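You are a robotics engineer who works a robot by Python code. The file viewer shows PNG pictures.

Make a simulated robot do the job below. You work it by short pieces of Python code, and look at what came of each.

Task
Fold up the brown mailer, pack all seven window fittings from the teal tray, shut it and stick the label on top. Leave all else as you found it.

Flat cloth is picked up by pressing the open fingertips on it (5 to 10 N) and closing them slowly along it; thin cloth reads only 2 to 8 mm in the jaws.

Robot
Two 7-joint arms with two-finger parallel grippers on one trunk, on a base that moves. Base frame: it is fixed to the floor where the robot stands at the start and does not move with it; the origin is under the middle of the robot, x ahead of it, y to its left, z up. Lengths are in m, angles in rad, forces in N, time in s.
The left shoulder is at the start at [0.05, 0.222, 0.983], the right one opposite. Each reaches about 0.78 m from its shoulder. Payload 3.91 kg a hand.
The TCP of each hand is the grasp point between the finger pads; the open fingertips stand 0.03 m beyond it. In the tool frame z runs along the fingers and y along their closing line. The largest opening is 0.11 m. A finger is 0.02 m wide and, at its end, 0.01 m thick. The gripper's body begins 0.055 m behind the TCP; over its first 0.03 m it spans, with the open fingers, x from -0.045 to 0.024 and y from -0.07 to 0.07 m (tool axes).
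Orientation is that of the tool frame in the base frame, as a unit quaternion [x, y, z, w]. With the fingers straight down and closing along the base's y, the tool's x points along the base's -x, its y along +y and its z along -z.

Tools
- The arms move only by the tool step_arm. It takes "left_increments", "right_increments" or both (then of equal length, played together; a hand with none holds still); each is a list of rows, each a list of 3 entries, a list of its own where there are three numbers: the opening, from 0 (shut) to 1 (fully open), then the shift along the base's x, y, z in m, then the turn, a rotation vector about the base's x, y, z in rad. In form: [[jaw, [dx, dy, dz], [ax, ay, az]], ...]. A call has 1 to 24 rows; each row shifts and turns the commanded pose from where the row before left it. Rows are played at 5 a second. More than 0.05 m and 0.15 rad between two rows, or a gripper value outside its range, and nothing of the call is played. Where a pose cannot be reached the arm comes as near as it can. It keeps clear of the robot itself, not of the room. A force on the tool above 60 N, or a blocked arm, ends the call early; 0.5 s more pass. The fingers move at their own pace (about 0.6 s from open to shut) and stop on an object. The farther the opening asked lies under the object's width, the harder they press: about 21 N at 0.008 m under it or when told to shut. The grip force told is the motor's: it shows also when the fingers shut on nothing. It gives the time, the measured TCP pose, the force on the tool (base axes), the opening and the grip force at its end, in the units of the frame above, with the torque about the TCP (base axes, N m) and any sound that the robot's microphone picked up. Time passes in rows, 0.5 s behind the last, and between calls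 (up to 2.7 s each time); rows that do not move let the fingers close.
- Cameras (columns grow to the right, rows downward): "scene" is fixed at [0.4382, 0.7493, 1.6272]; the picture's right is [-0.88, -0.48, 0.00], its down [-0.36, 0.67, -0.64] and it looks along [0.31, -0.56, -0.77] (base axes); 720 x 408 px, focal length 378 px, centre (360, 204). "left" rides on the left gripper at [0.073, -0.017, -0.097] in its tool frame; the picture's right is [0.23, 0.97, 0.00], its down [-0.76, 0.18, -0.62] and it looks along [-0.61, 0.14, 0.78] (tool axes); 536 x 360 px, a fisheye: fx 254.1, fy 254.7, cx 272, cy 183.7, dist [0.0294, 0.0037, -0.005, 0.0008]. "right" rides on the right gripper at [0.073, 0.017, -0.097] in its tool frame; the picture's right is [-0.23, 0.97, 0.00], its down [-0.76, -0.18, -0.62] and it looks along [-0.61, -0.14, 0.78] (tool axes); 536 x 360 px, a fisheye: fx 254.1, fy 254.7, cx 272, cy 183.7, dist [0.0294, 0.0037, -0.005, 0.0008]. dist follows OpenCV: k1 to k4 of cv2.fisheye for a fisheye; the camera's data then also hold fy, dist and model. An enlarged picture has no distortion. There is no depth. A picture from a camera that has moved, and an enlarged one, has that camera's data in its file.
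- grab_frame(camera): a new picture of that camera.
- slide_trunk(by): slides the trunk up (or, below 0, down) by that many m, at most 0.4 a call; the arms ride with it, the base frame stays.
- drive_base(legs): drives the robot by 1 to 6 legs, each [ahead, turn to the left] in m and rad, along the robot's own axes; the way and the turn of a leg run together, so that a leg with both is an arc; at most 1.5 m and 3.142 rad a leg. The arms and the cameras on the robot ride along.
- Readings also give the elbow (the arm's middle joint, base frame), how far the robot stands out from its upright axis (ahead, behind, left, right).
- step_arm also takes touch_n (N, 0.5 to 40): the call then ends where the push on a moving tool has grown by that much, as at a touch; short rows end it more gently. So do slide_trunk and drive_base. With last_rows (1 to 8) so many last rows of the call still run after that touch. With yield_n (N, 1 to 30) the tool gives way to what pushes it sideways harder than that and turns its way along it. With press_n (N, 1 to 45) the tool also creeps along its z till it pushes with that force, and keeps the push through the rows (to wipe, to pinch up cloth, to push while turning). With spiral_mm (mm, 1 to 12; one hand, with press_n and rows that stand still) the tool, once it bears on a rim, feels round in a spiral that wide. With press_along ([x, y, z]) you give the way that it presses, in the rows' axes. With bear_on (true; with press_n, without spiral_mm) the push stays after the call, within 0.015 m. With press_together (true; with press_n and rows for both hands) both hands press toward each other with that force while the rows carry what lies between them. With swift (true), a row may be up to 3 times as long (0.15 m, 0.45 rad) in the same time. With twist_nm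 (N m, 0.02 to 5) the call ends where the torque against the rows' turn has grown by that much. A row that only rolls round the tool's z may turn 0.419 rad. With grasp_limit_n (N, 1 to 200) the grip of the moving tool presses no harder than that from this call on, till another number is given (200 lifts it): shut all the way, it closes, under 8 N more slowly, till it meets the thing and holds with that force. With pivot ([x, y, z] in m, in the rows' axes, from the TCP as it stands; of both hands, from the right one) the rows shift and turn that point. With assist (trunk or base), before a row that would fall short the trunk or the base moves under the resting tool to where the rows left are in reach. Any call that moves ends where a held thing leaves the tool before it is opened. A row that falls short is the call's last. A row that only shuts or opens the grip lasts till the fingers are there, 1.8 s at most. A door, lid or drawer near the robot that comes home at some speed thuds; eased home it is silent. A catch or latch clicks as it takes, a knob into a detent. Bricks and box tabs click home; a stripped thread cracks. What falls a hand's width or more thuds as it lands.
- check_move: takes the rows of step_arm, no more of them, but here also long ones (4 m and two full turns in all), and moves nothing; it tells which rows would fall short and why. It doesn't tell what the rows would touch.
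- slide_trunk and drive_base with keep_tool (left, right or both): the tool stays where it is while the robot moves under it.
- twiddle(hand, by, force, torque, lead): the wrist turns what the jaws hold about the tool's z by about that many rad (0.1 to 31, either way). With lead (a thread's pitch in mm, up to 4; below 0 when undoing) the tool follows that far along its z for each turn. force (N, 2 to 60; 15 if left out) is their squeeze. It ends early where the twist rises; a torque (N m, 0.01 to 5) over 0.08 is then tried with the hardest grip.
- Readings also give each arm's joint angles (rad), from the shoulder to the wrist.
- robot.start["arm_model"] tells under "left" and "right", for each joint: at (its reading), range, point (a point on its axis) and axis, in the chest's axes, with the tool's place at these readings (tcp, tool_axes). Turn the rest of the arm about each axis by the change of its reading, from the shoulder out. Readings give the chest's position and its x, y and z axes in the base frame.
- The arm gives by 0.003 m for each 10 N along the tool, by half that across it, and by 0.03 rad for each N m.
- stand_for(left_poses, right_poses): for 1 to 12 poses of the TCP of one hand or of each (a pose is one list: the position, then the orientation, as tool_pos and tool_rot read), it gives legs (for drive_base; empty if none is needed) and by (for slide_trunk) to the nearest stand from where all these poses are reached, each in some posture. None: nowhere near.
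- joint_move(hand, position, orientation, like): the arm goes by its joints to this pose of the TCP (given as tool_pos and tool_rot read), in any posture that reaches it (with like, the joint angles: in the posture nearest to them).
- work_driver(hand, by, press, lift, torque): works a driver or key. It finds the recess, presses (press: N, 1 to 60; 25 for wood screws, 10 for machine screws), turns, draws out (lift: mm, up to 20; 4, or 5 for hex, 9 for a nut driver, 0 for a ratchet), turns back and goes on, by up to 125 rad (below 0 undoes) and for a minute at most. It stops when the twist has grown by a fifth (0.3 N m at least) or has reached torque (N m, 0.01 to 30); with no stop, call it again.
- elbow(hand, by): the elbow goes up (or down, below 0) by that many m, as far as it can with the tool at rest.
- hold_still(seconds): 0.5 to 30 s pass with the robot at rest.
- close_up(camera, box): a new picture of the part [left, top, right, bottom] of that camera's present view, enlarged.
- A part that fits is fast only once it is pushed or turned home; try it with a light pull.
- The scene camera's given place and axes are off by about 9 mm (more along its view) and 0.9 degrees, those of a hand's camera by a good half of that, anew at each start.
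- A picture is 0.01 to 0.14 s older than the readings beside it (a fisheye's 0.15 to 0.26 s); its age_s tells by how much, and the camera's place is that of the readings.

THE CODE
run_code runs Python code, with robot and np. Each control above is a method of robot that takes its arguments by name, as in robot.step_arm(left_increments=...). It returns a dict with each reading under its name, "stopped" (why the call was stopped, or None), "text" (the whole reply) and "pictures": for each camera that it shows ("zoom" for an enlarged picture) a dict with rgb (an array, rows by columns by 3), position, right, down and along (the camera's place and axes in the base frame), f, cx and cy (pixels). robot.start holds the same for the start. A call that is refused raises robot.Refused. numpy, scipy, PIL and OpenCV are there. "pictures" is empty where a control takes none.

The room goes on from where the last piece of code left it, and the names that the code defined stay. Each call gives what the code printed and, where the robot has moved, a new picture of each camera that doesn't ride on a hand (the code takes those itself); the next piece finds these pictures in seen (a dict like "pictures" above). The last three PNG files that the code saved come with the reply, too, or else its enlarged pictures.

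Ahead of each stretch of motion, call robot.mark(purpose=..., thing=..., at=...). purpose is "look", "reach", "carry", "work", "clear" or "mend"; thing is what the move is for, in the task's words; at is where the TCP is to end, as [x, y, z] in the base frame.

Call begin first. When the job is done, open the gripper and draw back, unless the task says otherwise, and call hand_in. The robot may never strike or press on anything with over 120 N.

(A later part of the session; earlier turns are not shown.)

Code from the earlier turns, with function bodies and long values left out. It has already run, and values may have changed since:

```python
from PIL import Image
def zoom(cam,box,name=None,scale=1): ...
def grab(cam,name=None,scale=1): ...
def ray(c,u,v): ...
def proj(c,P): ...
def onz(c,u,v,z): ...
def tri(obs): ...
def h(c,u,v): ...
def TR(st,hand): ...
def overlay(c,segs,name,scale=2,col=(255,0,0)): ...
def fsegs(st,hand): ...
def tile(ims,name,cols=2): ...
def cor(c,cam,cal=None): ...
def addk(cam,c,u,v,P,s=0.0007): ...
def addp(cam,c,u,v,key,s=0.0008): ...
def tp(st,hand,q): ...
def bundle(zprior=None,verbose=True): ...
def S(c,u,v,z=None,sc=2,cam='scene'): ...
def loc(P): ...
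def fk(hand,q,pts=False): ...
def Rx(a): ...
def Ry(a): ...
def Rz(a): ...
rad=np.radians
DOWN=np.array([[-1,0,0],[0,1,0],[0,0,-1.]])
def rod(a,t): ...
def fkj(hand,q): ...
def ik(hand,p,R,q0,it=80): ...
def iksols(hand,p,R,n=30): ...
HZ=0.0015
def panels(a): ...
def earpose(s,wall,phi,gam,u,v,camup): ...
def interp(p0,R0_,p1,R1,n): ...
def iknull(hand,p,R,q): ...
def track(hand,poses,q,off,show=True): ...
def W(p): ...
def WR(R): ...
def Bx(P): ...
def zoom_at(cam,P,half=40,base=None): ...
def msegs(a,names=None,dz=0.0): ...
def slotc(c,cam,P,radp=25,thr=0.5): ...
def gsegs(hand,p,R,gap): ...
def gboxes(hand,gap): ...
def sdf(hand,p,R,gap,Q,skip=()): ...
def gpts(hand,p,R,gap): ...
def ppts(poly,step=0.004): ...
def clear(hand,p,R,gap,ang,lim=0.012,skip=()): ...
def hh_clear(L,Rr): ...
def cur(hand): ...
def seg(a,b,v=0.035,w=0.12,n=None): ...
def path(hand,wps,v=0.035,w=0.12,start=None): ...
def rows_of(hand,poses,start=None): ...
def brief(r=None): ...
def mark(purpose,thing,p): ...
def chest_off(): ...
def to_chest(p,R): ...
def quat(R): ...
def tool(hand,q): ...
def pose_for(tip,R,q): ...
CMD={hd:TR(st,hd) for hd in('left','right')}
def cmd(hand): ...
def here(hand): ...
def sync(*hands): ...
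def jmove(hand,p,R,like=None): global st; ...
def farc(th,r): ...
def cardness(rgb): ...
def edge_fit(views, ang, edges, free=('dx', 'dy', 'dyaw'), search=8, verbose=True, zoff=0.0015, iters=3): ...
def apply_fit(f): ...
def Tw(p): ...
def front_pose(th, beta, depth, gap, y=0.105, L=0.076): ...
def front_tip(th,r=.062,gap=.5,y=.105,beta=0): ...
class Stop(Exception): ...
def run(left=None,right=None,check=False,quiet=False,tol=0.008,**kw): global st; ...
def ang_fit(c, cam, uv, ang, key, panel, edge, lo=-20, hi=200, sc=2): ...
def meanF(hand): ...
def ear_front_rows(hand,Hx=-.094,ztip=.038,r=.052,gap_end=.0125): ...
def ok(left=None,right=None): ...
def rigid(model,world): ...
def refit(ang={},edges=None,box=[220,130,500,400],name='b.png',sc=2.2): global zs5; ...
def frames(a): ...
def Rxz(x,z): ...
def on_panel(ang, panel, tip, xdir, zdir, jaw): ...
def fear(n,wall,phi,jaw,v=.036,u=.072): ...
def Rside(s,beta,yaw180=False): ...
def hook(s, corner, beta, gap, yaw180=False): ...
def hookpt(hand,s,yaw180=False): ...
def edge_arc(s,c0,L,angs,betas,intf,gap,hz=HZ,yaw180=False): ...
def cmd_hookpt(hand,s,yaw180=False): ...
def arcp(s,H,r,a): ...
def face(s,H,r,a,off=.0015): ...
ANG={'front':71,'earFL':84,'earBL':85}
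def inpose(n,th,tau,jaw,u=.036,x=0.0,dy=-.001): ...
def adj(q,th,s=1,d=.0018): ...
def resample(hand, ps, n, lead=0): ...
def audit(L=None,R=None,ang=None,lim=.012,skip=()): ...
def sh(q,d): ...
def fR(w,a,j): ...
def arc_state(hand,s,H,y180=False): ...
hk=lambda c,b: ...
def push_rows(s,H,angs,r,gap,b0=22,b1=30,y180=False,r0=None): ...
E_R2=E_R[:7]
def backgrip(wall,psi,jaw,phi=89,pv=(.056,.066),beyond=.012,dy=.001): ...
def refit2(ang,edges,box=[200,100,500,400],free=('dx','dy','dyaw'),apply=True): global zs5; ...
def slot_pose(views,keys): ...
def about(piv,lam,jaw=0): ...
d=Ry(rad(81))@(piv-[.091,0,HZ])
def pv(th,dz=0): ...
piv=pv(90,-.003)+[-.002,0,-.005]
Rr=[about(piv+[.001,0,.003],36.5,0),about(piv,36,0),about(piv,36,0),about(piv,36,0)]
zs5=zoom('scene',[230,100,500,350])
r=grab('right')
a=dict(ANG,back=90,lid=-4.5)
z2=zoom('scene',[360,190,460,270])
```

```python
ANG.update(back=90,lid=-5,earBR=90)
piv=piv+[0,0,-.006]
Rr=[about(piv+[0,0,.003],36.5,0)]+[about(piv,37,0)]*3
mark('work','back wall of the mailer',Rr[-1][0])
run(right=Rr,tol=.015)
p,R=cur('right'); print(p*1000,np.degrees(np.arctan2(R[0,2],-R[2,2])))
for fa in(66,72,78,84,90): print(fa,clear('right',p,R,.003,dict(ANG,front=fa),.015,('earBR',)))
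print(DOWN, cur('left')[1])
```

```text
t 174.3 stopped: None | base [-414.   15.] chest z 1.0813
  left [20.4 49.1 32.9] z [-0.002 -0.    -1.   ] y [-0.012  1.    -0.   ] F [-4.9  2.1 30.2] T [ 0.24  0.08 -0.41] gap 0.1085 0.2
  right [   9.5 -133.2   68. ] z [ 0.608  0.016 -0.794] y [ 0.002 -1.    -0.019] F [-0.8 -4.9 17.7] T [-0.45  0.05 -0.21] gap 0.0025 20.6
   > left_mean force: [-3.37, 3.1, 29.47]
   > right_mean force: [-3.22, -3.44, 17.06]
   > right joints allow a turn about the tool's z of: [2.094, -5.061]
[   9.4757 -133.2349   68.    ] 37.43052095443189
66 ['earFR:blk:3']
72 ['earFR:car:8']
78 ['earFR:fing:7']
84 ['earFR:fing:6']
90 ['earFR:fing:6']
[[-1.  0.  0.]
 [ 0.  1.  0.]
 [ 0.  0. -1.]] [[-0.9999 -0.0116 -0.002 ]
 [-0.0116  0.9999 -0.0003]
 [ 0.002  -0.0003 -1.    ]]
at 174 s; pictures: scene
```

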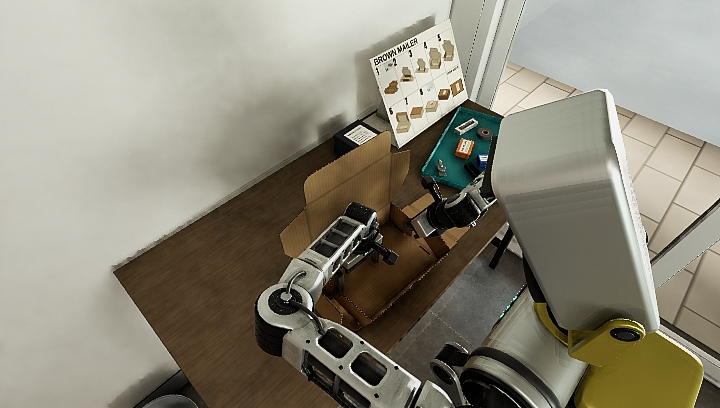

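```python
sync('left'); p0,R0=cur('left'); CMD['left']=(CMD['left'][0]-[0,0,.014],CMD['left'][1])
Lw=[([.018,.049,.062],DOWN,1),([.005,.048,.098],DOWN,1),([-.028,.045,.120],DOWN,1),([-.070,.040,.126],DOWN,1),([-.110,.035,.123],DOWN,1),([-.136,.032,.114],DOWN,1),([-.143,.030,.095],DOWN,1),([-.141,.030,.080],DOWN,1)]
L=path('left',Lw,v=.045)
audit(L,None,ANG,lim=.012,skip=('floor',)); ok(L)
mark('reach','front wall of the mailer',L[-1][0])
run(left=L,tol=.02); sync('left')
zs5=zoom('scene',[230,100,500,350]); r=grab('right')
f=edge_fit([(zs5,'scene'),(r,'right')],ANG,E_R2,free=('dx','dy','dyaw','lid'),search=7)
overlay(cor(zs5,'scene'),msegs(ANG,dz=.001),'a.png',2)
```

```text
row 7 L ['front:fing:10'] R []
 hands: 47mm Lfing-Rrail row 3
t 177.0 stopped: None | base [-414.   15.] chest z 1.0837
  left [-140.3   29.5   78. ] z [-0.003 -0.005 -1.   ] y [-0.016  1.    -0.005] F [-0.1 -1.1  0.1] T [ 0.01  0.03 -0.02] gap 0.1084 0.1
  right [   8.3 -133.2   68.3] z [ 0.6   0.02 -0.8 ] y [ 0.005 -1.    -0.021] F [-4.9 -3.6 17.8] T [-0.45  0.11 -0.23] gap 0.0022 21.0
   > left joints allow a turn about the tool's z of: [1.571, -4.189]
{'dx': -0.85, 'dy': -1.87, 'dyaw': 0.25, 'lid': 2.17} n 112 med|r| 0.47
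at 177 s; pictures: scene, a.png
```

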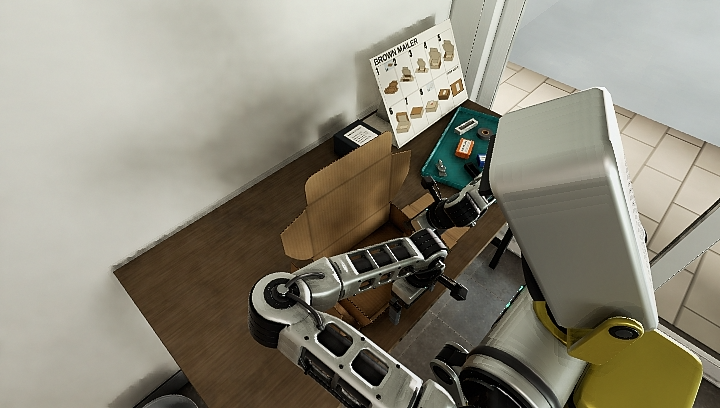

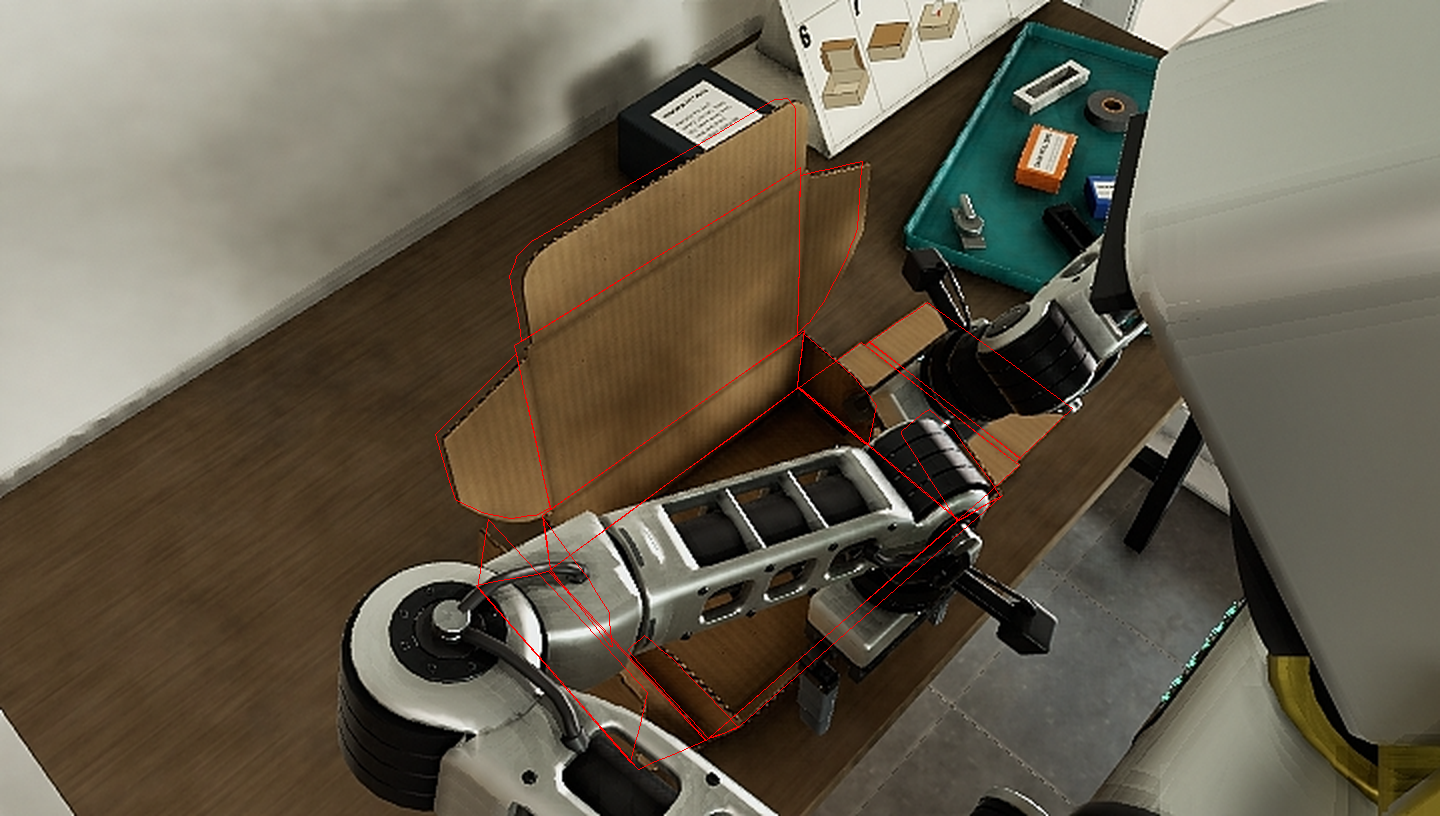

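```python
def about2(piv,lam,roll=-0.7,jaw=0):
    R=Rx(rad(roll))@Ry(-rad(lam))@Rxz([1,0,0],[0,-0.0,-1])
    return (piv-R@np.array([0,0,.016]),R,jaw)
piv=piv+[0.001,.001,0]
def fw(th,extra=0): 
    t=rad(th); return (np.array([-.091-.076*np.cos(t)-.0015*np.sin(t)-.010-.001+extra,.030,.0015+.076*np.sin(t)-.0015*np.cos(t)+.0066]),DOWN,1)
L=[fw(66),fw(71),fw(76),fw(81,.001),fw(85,.0015),fw(88,.002),fw(89.5,.002),fw(89.5,.002),fw(89.5,.002)]
Rr=resample('right',[about2(piv,37)],3)
ok(L,Rr); audit(L,None,ANG,lim=.008,skip=('front',))
mark('work','front wall of the mailer',L[-1][0])
run(left=L,right=Rr,tol=.015)
zs5=zoom('scene',[230,100,500,350]); r=grab('right'); l=grab('left')
a=dict(ANG,front=88)
f=edge_fit([(zs5,'scene'),(r,'right')],a,E_R2,free=('dx','dy','dyaw','lid'),search=7)
overlay(cor(zs5,'scene'),msegs(a,dz=.001),'a.png',2);overlay(cor(l,'left'),msegs(a,dz=.001),'b.png',2)
```

```text
hands: 41mm Lcar-Rbody row 6
t 178.9 stopped: None | base [-414.   15.] chest z 1.0837
  left [-102.7   32.6   86.1] z [-0.001 -0.004 -1.   ] y [ 0.007  1.    -0.004] F [-2.4  0.9  1.5] T [-0.07  0.01 -0.17] gap 0.1081 0.0
  right [  10.1 -132.3   63.3] z [ 0.609 -0.    -0.794] y [ 0.004 -1.     0.003] F [-0.4 -1.4  9.1] T [-0.   -0.27 -0.04] gap 0.0024 20.8
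   > left_mean force: [-2.46, 3.1, 1.44]
   > right_mean force: [-1.2, -2.16, 9.19]
   > left joints allow a turn about the tool's z of: [1.396, -5.236]
   > right joints allow a turn about the tool's z of: [2.094, -5.061]
{'dx': 4.01, 'dy': 2.47, 'dyaw': -0.43, 'lid': 5.03} n 97 med|r| 0.54
at 179 s; pictures: scene, a.png, b.png
```

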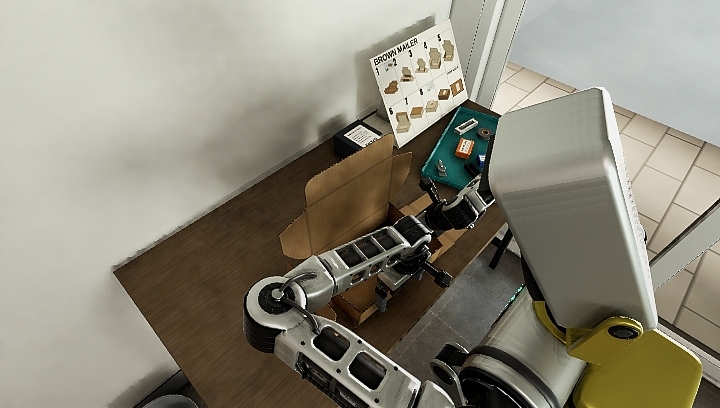

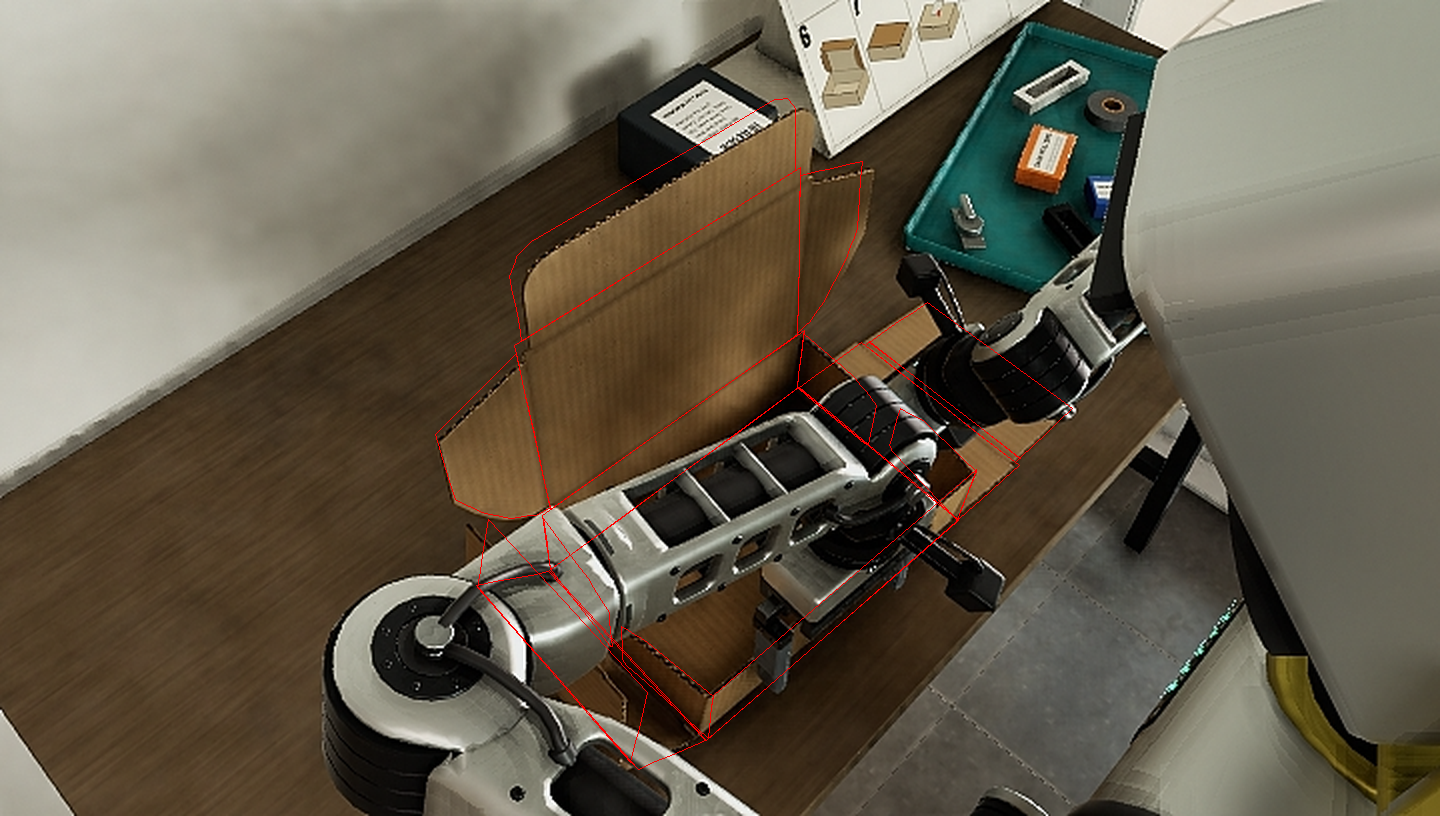

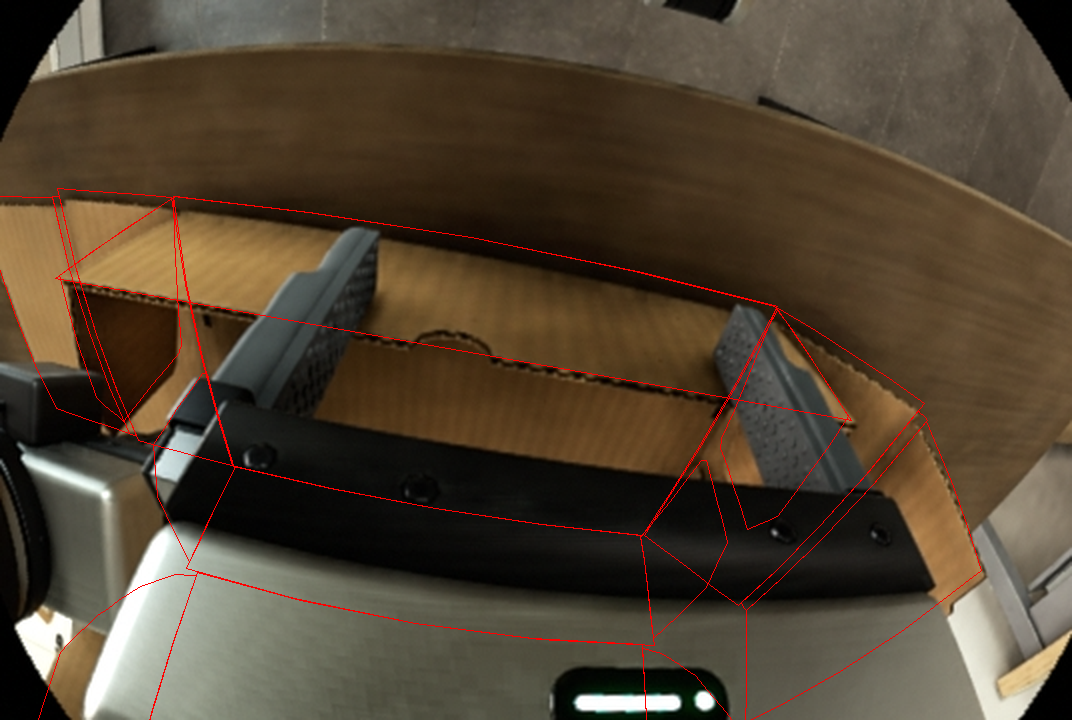

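```python
a=dict(ANG,front=86,back=94)
f=edge_fit([(zs5,'scene'),(r,'right'),(l,'left')],a,E_R2+[('outL',0),('inL',0),('outR',0),('outR',2)],free=('dx','dy','dyaw','lid','back','outL'),search=9)
z2=zoom('scene',[360,180,460,260],'a.png',1.6)
overlay(cor(r,'right'),msegs(ANG,dz=.001),'b.png',2)
z3=zoom('left',[0,80,160,260],'c.png',1.5)
```

```text
{'dx': 5.46, 'dy': 3.15, 'dyaw': -0.73, 'lid': 0.72, 'back': -0.51, 'outL': -3.97} n 169 med|r| 0.45
at 179 s; pictures: a.png, b.png, c.png
```

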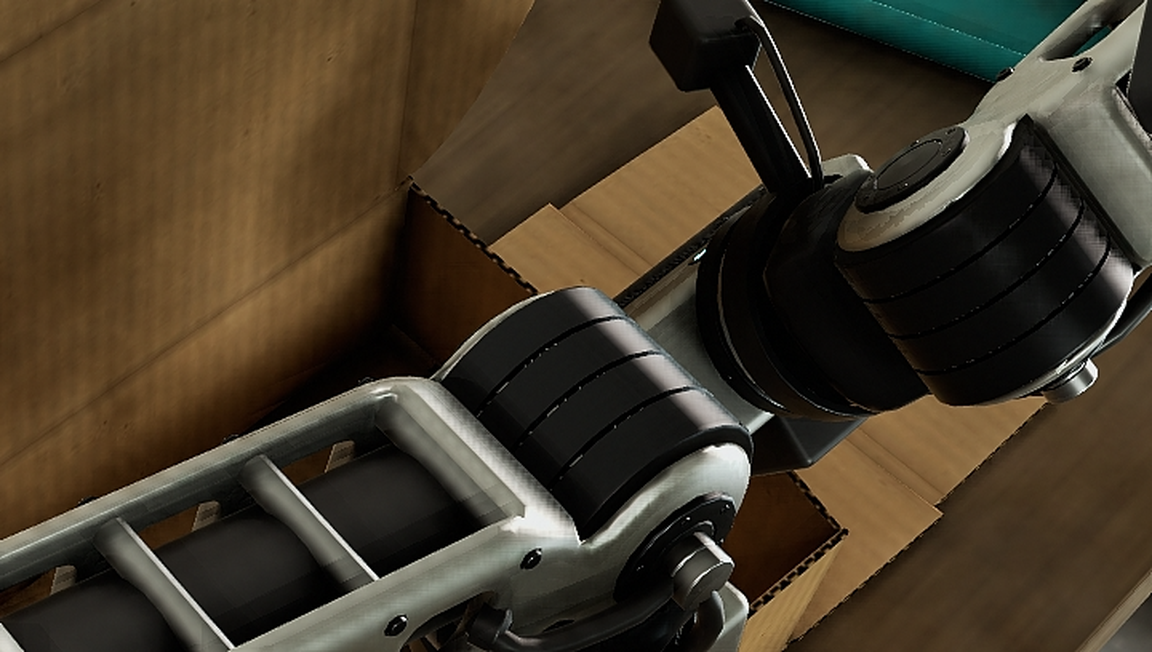

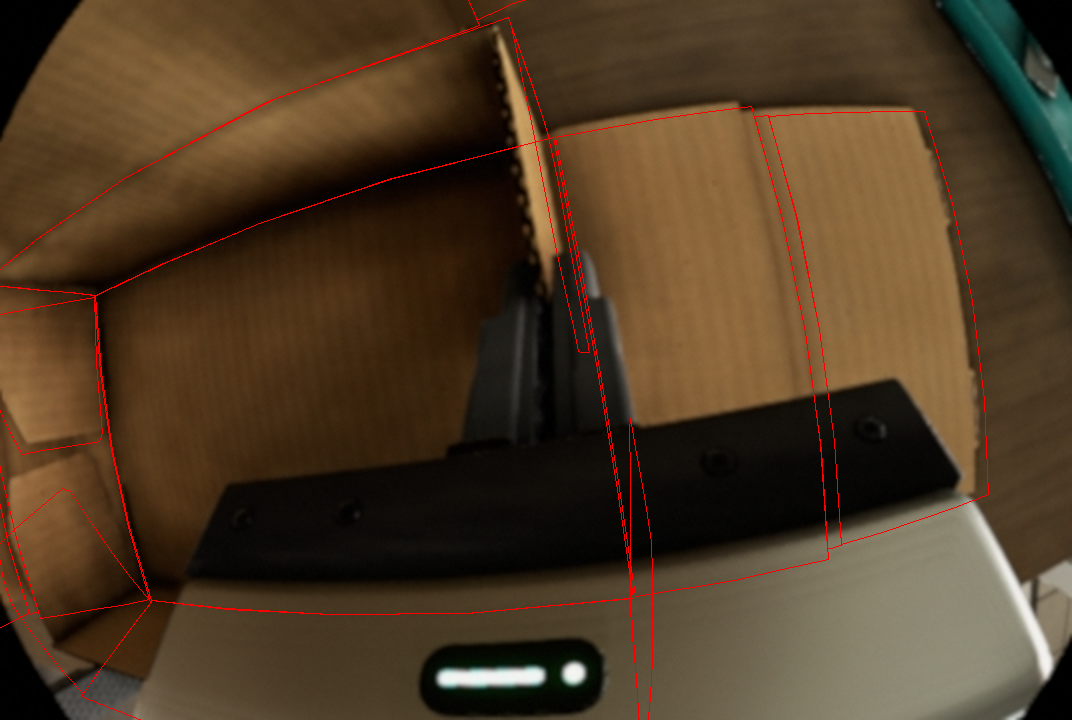

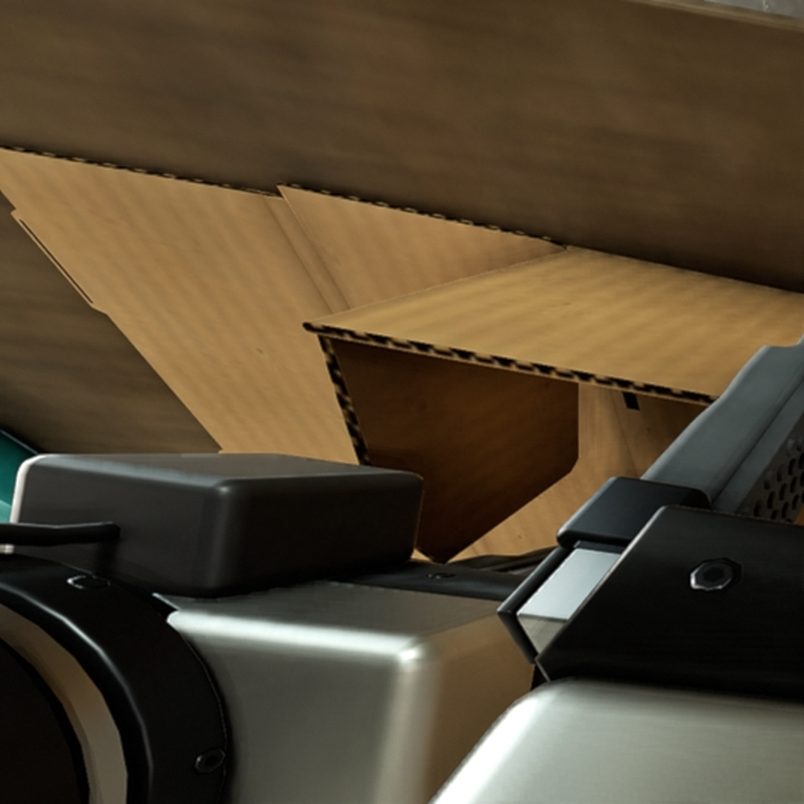

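```python
pw=W(piv); Lp=W(cmd('left')[0])
apply_fit(f); piv=Bx(pw); ANG.update(front=85.5,back=93.5,lid=-4.3,outL=36)
print('piv cmd',piv*1000, cmd('left')[0]*1000)
piv1=np.array([piv[0]+.003,-.1352,.0528])
Rr=[about2(piv+(piv1-piv)*t,lam,roll=-.5) for t,lam in((.5,37.5),(1,39),(1,41.5),(1,44),(1,46),(1,47.5),(1,48),(1,48),(1,48))]
pl,Rl=cmd('left'); L=[(pl+[.0025*min(1,max(0,k-2)/3),0,0],Rl,1) for k in range(len(Rr))]
ok(L,Rr); audit(L,Rr,dict(ANG,front=87,back=90),lim=.004,skip=('earBR','front'))
mark('work','front and back walls of the mailer',Rr[-1][0])
run(left=L,right=Rr,tol=.015,grasp_limit_n=9)
zs5=zoom('scene',[230,100,500,350]); r=grab('right'); l=grab('left')
a=dict(ANG,front=87,back=90)
f=edge_fit([(zs5,'scene'),(r,'right'),(l,'left')],a,E_R2+[('outL',0),('inL',0),('outR',0),('outR',2)],free=('dx','dy','dyaw','lid','back','outL'),search=7)
overlay(cor(l,'left'),msegs(a,dz=.001),'b.png',2);z3=zoom('left',[0,80,160,260],'c.png',1.5)
p,R=cur('right'); print('piv',(p+R@[0,0,.016])*1000,'blk',(p+R@[-.046,0,-.067])*1000,np.degrees(np.arctan2(R[0,2],-R[2,2])))
```

```text
piv cmd [  17.5571 -135.9311   46.5597] [-107.9617   25.4722   84.084 ]
 row 0 L [] R ['earFR:fing:3']
 row 2 L [] R ['earFR:fing:4']
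 row 3 L [] R ['earFR:fing:3']
 row 4 L [] R ['earFR:blk:1']
 row 5 L [] R ['earFR:blk:-1']
 row 6 L [] R ['earFR:blk:-2']
 row 7 L [] R ['earFR:blk:-2']
 row 8 L [] R ['earFR:blk:-2']
 hands: 35mm Lcar-Rbody row 4
t 180.8 stopped: None | base [-419.    6.] chest z 1.0832
  left [-106.    28.6   84.8] z [-0.003 -0.005 -1.   ] y [-0.008  1.    -0.005] F [-2.4  1.1  0.9] T [ 0.01  0.   -0.08] gap 0.1081 0.0
  right [  10.7 -133.9   69.1] z [ 0.722  0.009 -0.692] y [ 0.012 -1.    -0.   ] F [ 5.3 -1.8 12. ] T [-0.03  1.14  0.01] gap 0.0024 9.1
   > left_mean force: [-1.67, 1.84, 0.81]
   > right_mean force: [5.45, -3.23, 12.85]
   > left joints allow a turn about the tool's z of: [1.396, -4.538]
   > right joints allow a turn about the tool's z of: [1.396, -5.236]
{'dx': 2.71, 'dy': -0.87, 'dyaw': 0.27, 'lid': 4.37, 'back': -2.7, 'outL': -3.2} n 163 med|r| 0.45
piv [  22.2979 -133.7829   58.0285] blk [ -69.4463 -134.8668   82.253 ] 46.21204269664935
at 181 s; pictures: scene, b.png, c.png
```

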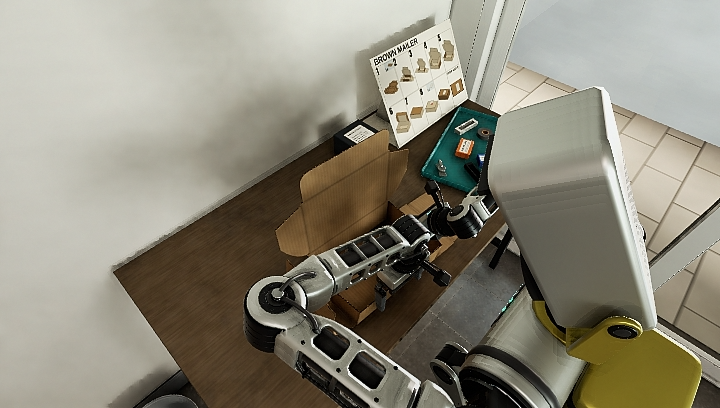

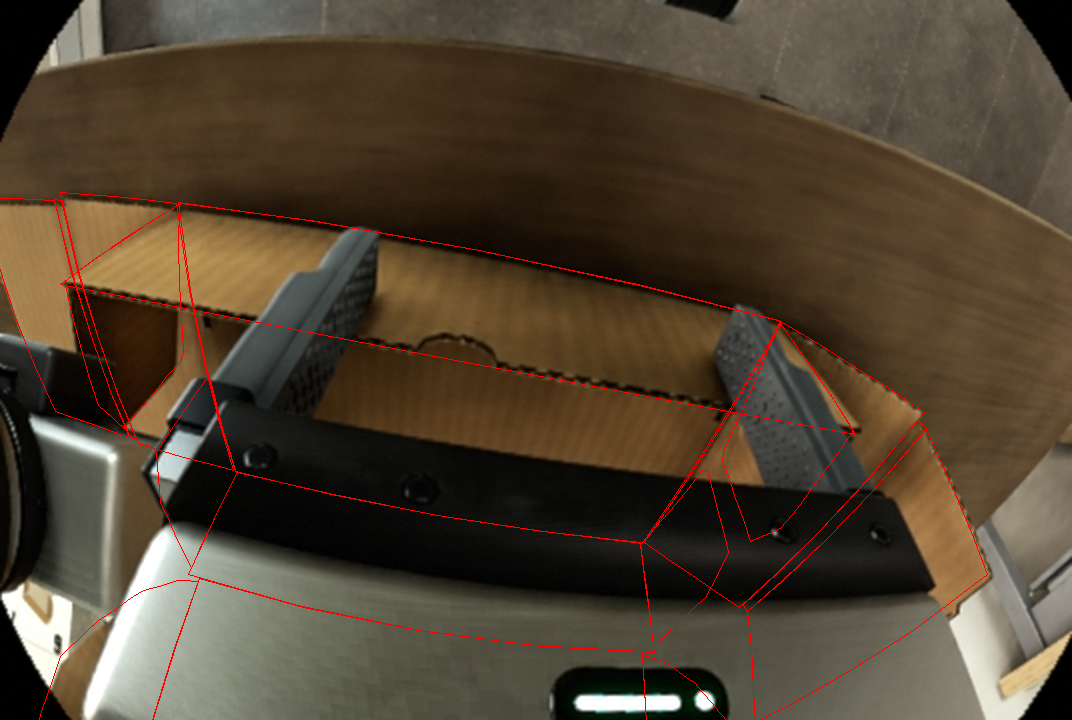

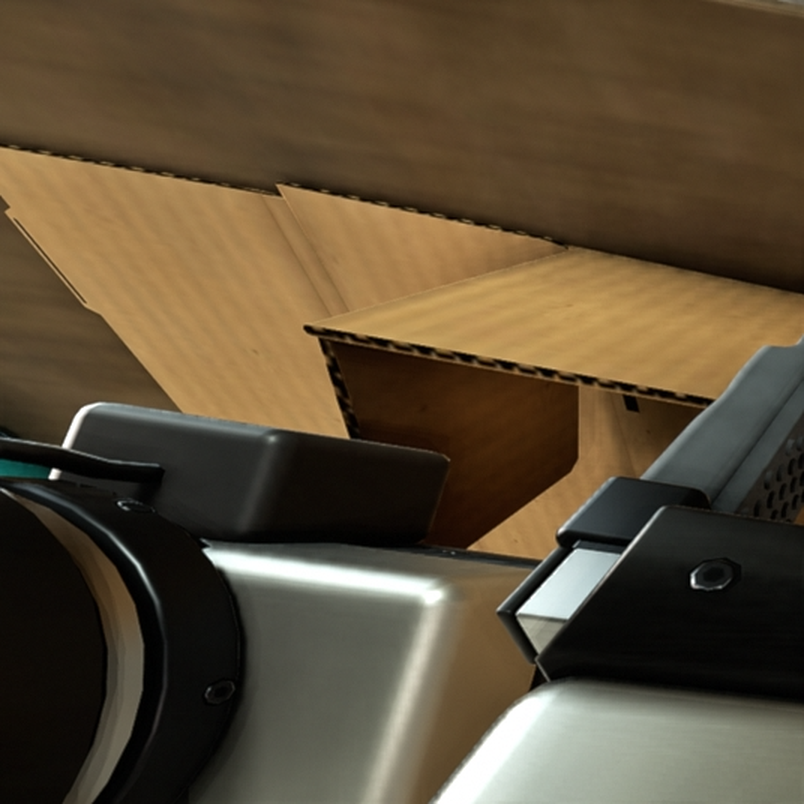

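```python
pw=W(piv1); apply_fit(f); piv1=Bx(pw); ANG.update(front=86,back=87.5,lid=-.5,outL=33)
def side_pts(al,phi):
    u=lambda t:np.array([np.cos(rad(t)),np.sin(rad(t))]); n=lambda t:np.array([np.sin(rad(t)),-np.cos(rad(t))])
    O=np.array([.138,HZ]); A=O+.079*u(al); B=A+.006*u((al+phi)/2)
    return O,A,B,u,n
def pose2(s,Po,psi,g,x=0.0,y180=False):
    # Po: pad-side tip corner of the outer finger, in (|y|,z); psi: outward lean
    ey=np.array([np.cos(rad(psi)),-np.sin(rad(psi))]); ez=np.array([-np.sin(rad(psi)),-np.cos(rad(psi))])
    t=Po-g/2*ey-.030*ez
    return (np.array([x,s*t[0],t[1]]),Rx(-s*rad(psi))@(Rz(np.pi)@DOWN if y180 else DOWN),min(1,g/.11))
def ph1(s,al,psi,g,dep=.012,off=0,back=0,x=0):
    O,A,B,u,n=side_pts(al,al+63); ey=u(-psi); ez=u(270-psi)
    Po=(A+.0015*n(90-psi)+dep*ez) if al<90-psi else (O+(.079-dep)*u(al)+.0015*n(al))
    return pose2(s,Po+off*ey-back*ez,psi,g,x)
def ph2(s,phi,g,al=90,r=None,x=0,psimin=-1.5,dep=.012):
    O,A,B,u,n=side_pts(al,phi)
    Po=O+(.079-dep)*u(al)+.0015*n(al)
    Pi=lambda r:B+r*u(phi)+.0015*n(phi)
    if r is None:
        from scipy.optimize import brentq
        r=brentq(lambda r:np.linalg.norm(Po-Pi(r))-g,.02,.09)
    d=Po-Pi(r); psi=np.degrees(np.arctan2(-d[1],d[0]))
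    if psi>psimin: return pose2(s,Po,psi,np.linalg.norm(d),x),r,psi
    psi=psimin; ey=u(-psi); g=(A+.0015*n(al)-Pi(r))@ey
    return pose2(s,Pi(r)+g*ey,psi,g,x),r,psi
for phi in(153,165,177,189,200,212,224,236,248,258,265,270):
    P,r_,psi=ph2(1,phi,.064,r=.055); print(phi,np.round(P[0]*1000,1),round(P[2]*110,1),round(r_*1000,1),round(psi,1))
pre=ph1(1,33,38,.104,off=.010,back=.008)
print(pre[0]*1000)
pl,Rl=cmd('left')
Lw=[(pl+[-.016,.004,.004],Rl,1),([-.135,.085,.100],Rx(-rad(12))@DOWN,1),([-.130,.160,.108],Rx(-rad(28))@DOWN,1),(pre[0]+[-.110,.002,.004],pre[1],1),(pre[0]+[-.06,.002,.003],pre[1],1),(pre[0],pre[1],1)]
L=path('left',Lw,v=.04)
audit(L,None,ANG,lim=.012); ok(L); print(len(L))
```

```text
153 [  0.  132.  113.4] 68.5 55.0 39.3
165 [  0.  125.2 110.9] 66.4 55.0 29.3
177 [  0.  119.  107.2] 63.9 55.0 18.9
189 [  0.  113.5 102.6] 61.3 55.0 8.2
200 [  0.  109.6  97.3] 59.0 55.0 -1.5
212 [  0.  111.9  86.2] 54.8 55.0 -1.5
224 [  0.  115.3  76.3] 48.5 55.0 -1.5
236 [  0.  119.6  68. ] 40.3 55.0 -1.5
248 [  0.  124.7  61.6] 30.7 55.0 -1.5
258 [  0.  129.2  57.9] 21.7 55.0 -1.5
265 [  0.  132.5  56.3] 15.2 55.0 -1.5
270 [  0.  134.9  55.6] 10.4 55.0 -1.5
[  0.     188.3477  89.9491]
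 hands: 46mm Lcar-Rbody row 0
12
at 181 s; pictures: scene
```

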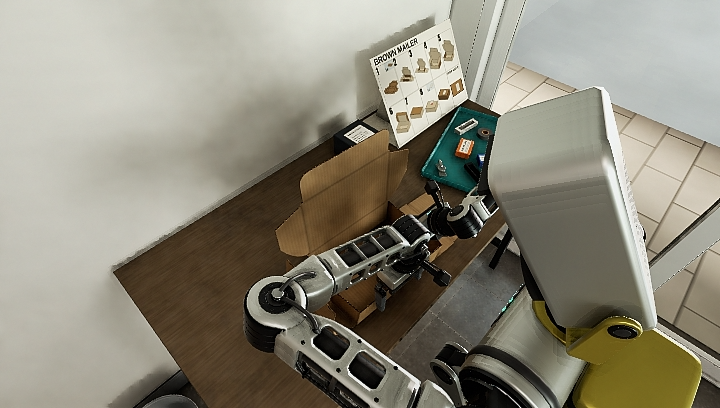

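```python
pr,Rr_=cmd('right')
Rr=[(pr+[0,0,-.002],Rr_,0)]
L2=[here('left')]+L
mark('reach','left side wall of the mailer',L[-1][0])
run(left=L2,right=Rr,tol=.015,grasp_limit_n=200)
zs5=zoom('scene',[230,100,500,350]); r=grab('right'); l=grab('left')
a=dict(ANG)
f=edge_fit([(zs5,'scene'),(r,'right'),(l,'left')],a,E_R2+[('outL',0),('inL',0),('inL',1),('outR',0),('outR',2),('front',1)],free=('dx','dy','dyaw','lid','outL','inL','front'),search=7)
overlay(cor(l,'left'),msegs(a,dz=.001),'b.png',2);overlay(cor(zs5,'scene'),msegs(a,dz=.001),'a.png',2)
```

```text
t 184.0 stopped: None | base [-422.    9.] chest z 1.0832
  left [ -0.3 189.7  90.6] z [-0.001 -0.617 -0.787] y [ 0.001  0.787 -0.617] F [ 0.  -0.1 -0.5] T [-0.03 -0.04  0.04] gap 0.1088 0.1
  right [   7.6 -131.9   68.5] z [ 0.721  0.007 -0.693] y [ 0.008 -1.    -0.002] F [ 5.7 -2.9 18.3] T [-0.03  1.48  0.26] gap 0.0023 21.1
   > left joints allow a turn about the tool's z of: [0.349, -6.109]
   > right joints allow a turn about the tool's z of: [1.396, -5.236]
{'dx': -1.53, 'dy': 1.03, 'dyaw': 0.25, 'lid': 0.13, 'outL': 0.88, 'inL': -58.39, 'front': -2.49} n 177 med|r| 0.37
at 184 s; pictures: scene, b.png, a.png
```

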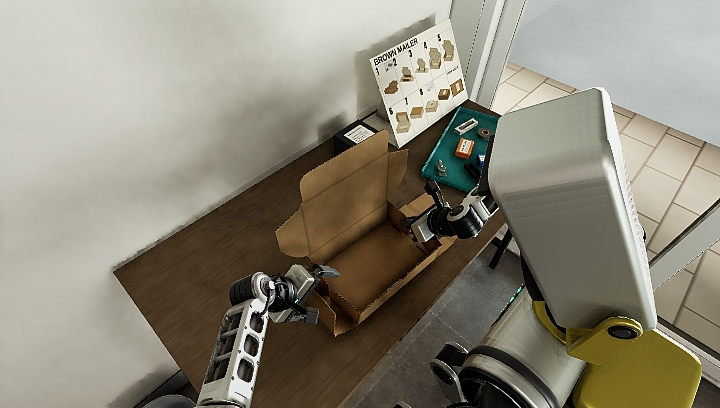

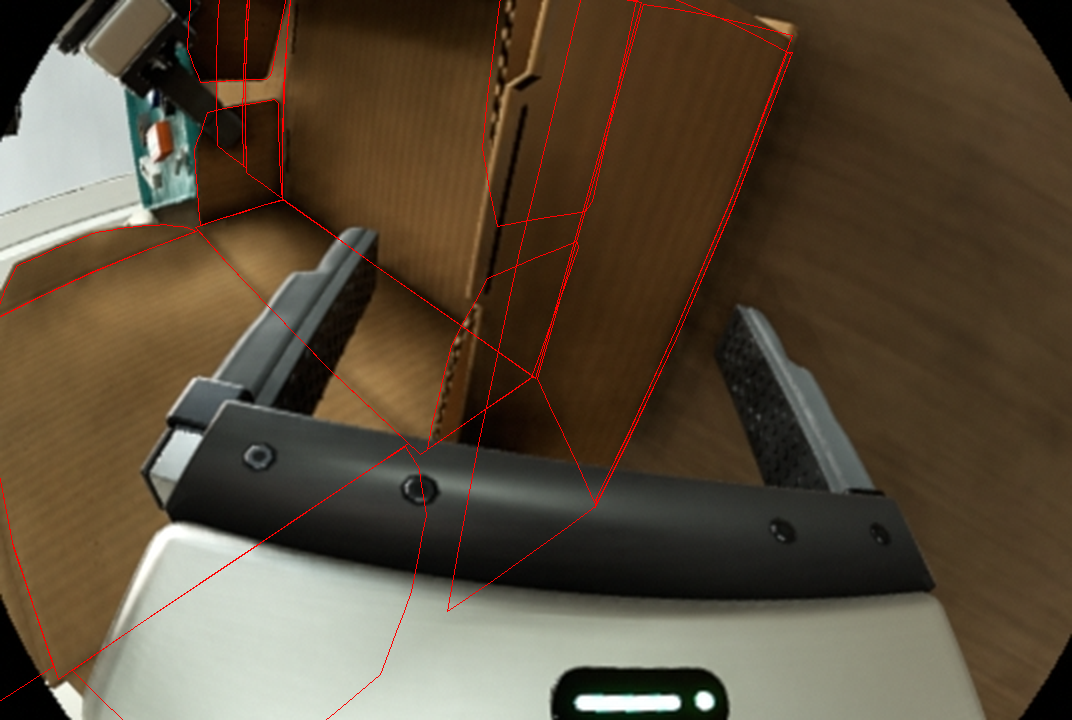

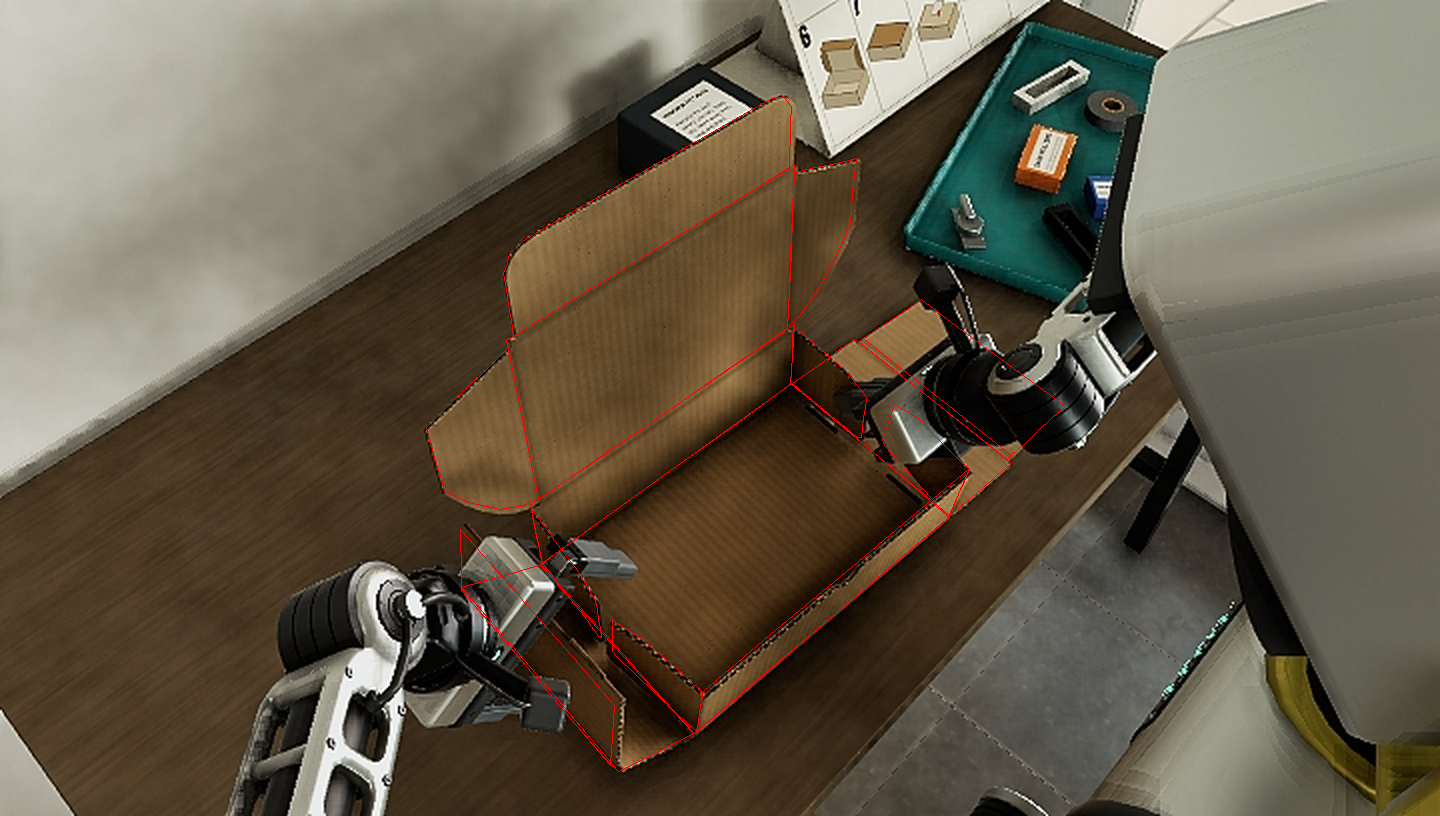

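```python
a=dict(ANG,outL=34,topL=34,inL=34,front=85)
f=edge_fit([(zs5,'scene'),(r,'right'),(l,'left')],a,E_R2+[('outL',0),('outR',0),('outR',2)],free=('dx','dy','dyaw','lid','outL'),search=5)
z2=zoom('scene',[360,180,470,280]); m,w=slot_pose([(z2,'scene')],['sFR','sBR'])
z4=zoom('left',[200,0,420,260]); overlay(cor(z4,'left'),msegs(a,dz=.0),'b.png',1.6)
z5=zoom('scene',[270,260,380,330]); overlay(cor(z5,'scene'),msegs(a,dz=.0),'a.png',1.6)
```

```text
{'dx': -1.61, 'dy': 1.01, 'dyaw': 0.27, 'lid': 0.1, 'outL': 0.04} n 140 med|r| 0.38
sBR scene [  3.5 283.1 197.6 291. ] [  46.2 -129.1    3. ]
at 184 s; pictures: b.png, a.png
```

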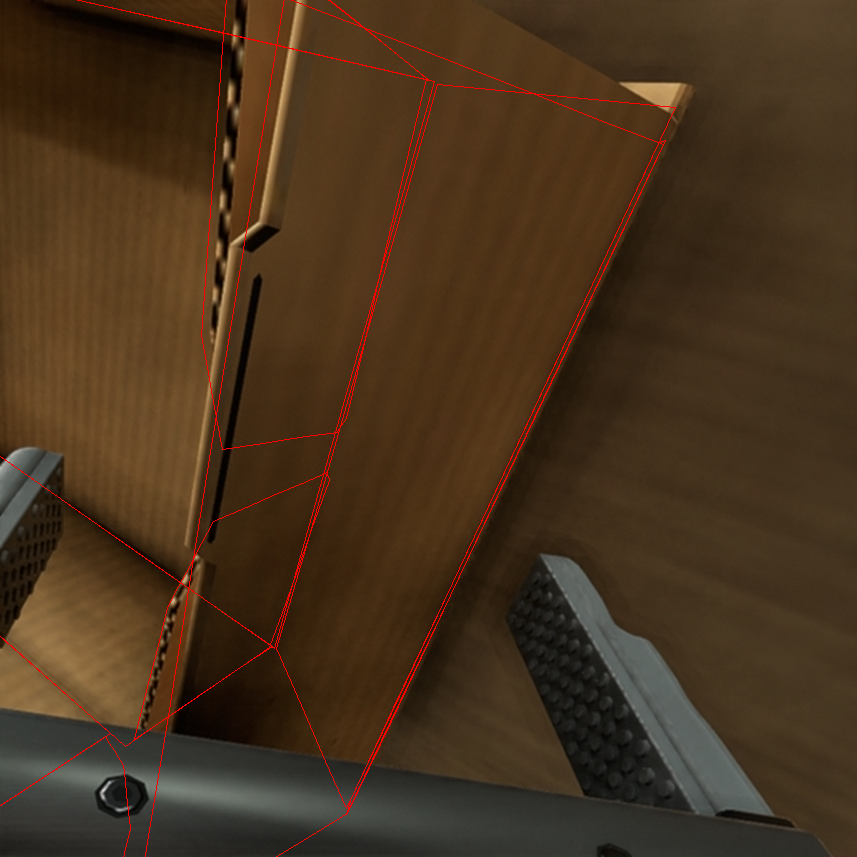

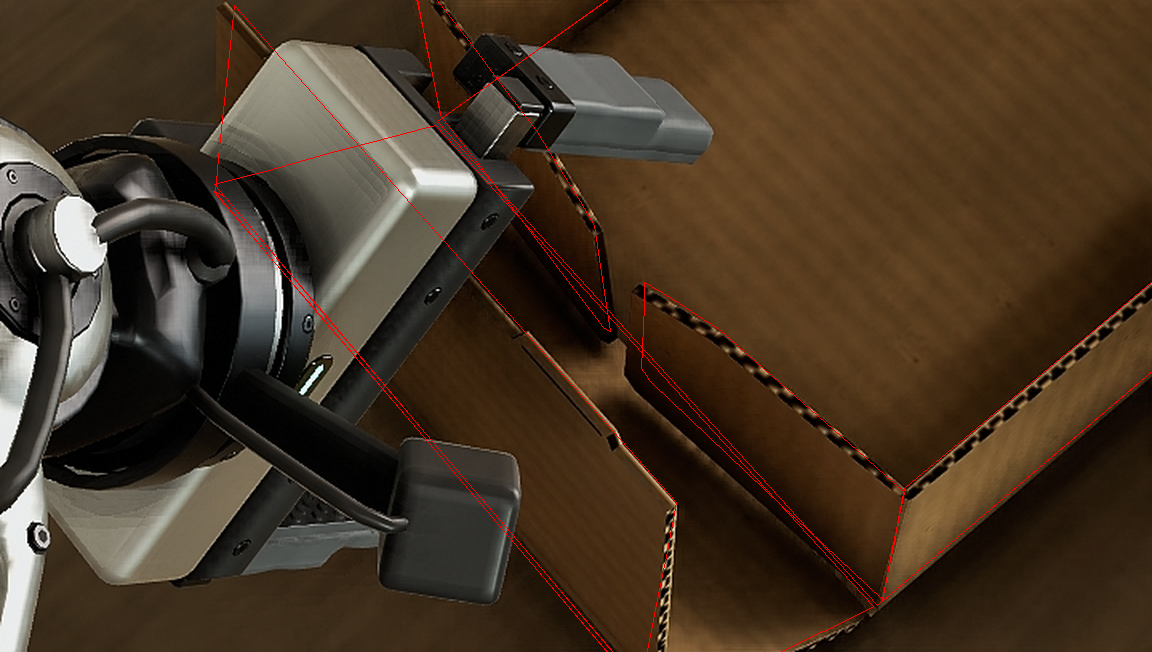

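```python
f['dy']+=.0007; apply_fit(f); ANG.update(outL=34,topL=34,inL=34,front=85)
als=[33,38,45,53,61,69,76,82,86,89,90]; ps=[39,40,42,44,45,46,46,46,46,46,46]; gs=[.11]*9+[.085,.066]
L=[ph1(1,al,psi,g) for al,psi,g in zip(als,ps,gs)]
angs=[dict(ANG,outL=max(al,34),earFL=max(84,al),earBL=max(85,al)) for al in als]
audit(L,None,angs,lim=.006,skip=('outL','topL')); ok(L)
for P in L: print(np.round(P[0]*1000,1),round(P[2]*110))
```

```text
row 0 L ['inL:fing:3'] R []
 row 1 L ['inL:tip:2'] R []
 row 2 L ['inL:tip:3'] R []
 row 3 L ['inL:tip:5'] R []
 row 7 L ['earFL:tip:4', 'earBL:tip:6'] R []
 row 8 L ['earFL:tip:2', 'earBL:tip:4'] R []
 row 9 L ['earFL:tip:3', 'earBL:tip:5'] R []
 row 10 L ['earFL:tip:3', 'earBL:tip:5'] R []
 hands: 139mm Ltip-Rrail row 8
[  0.  174.   92.2] 110
[  0.  170.8  98.3] 110
[  0.  166.1 106.5] 110
[  0.  160.8 113.9] 110
[  0.  154.1 119.5] 110
[  0.  146.8 123.9] 110
[  0.  139.  126.6] 110
[  0.  132.2 128. ] 110
[  0.  127.5 128.6] 110
[  0.  132.7 119.9] 85
[  0.  138.2 113.1] 66
at 184 s; pictures: scene
```

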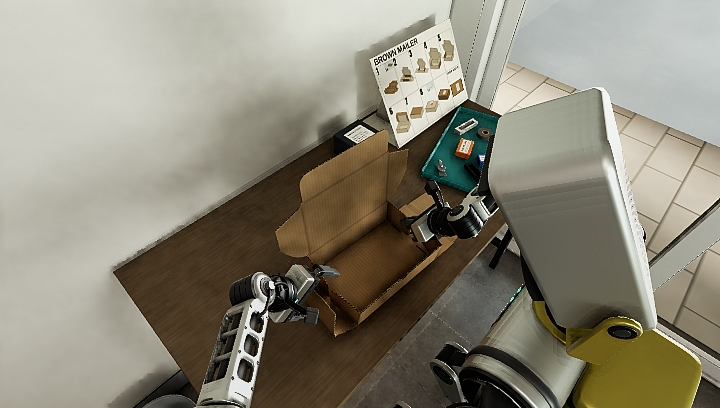

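```python
als=[33,38,45,53,61,69,76,81,84,85,86,86.5,87]; ps=[39,40,42,44,45,46,47,47,47,47,47,46,45]; gs=[.11]*8+[.102,.093,.084,.075,.066]
L=[ph1(1,al,psi,g) for al,psi,g in zip(als,ps,gs)]
ok(L)
mark('work','left side wall of the mailer',L[-1][0])
run(left=L)
zs5=zoom('scene',[230,100,500,350]); l=grab('left')
a=dict(ANG,outL=87,earFL=89,earBL=89)
overlay(cor(l,'left'),msegs(a,dz=.0),'b.png',2);overlay(cor(zs5,'scene'),msegs(a,dz=.0),'a.png',2)
```

```text
t 187.6 stopped: None | base [-421.    9.] chest z 1.0837
  left [ -0.3 142.2 114. ] z [-0.006 -0.706 -0.709] y [ 0.002  0.709 -0.706] F [-0.3  0.8  0.6] T [ 0.04  0.   -0.03] gap 0.0672 0.3
  right [   8.6 -133.3   68.3] z [ 0.719  0.002 -0.695] y [ 0.001 -1.    -0.002] F [ 5.3 -2.4 17.3] T [-0.06  1.53  0.15] gap 0.0023 20.4
   > left joints allow a turn about the tool's z of: [0.524, -6.109]
at 188 s; pictures: scene, b.png, a.png
```

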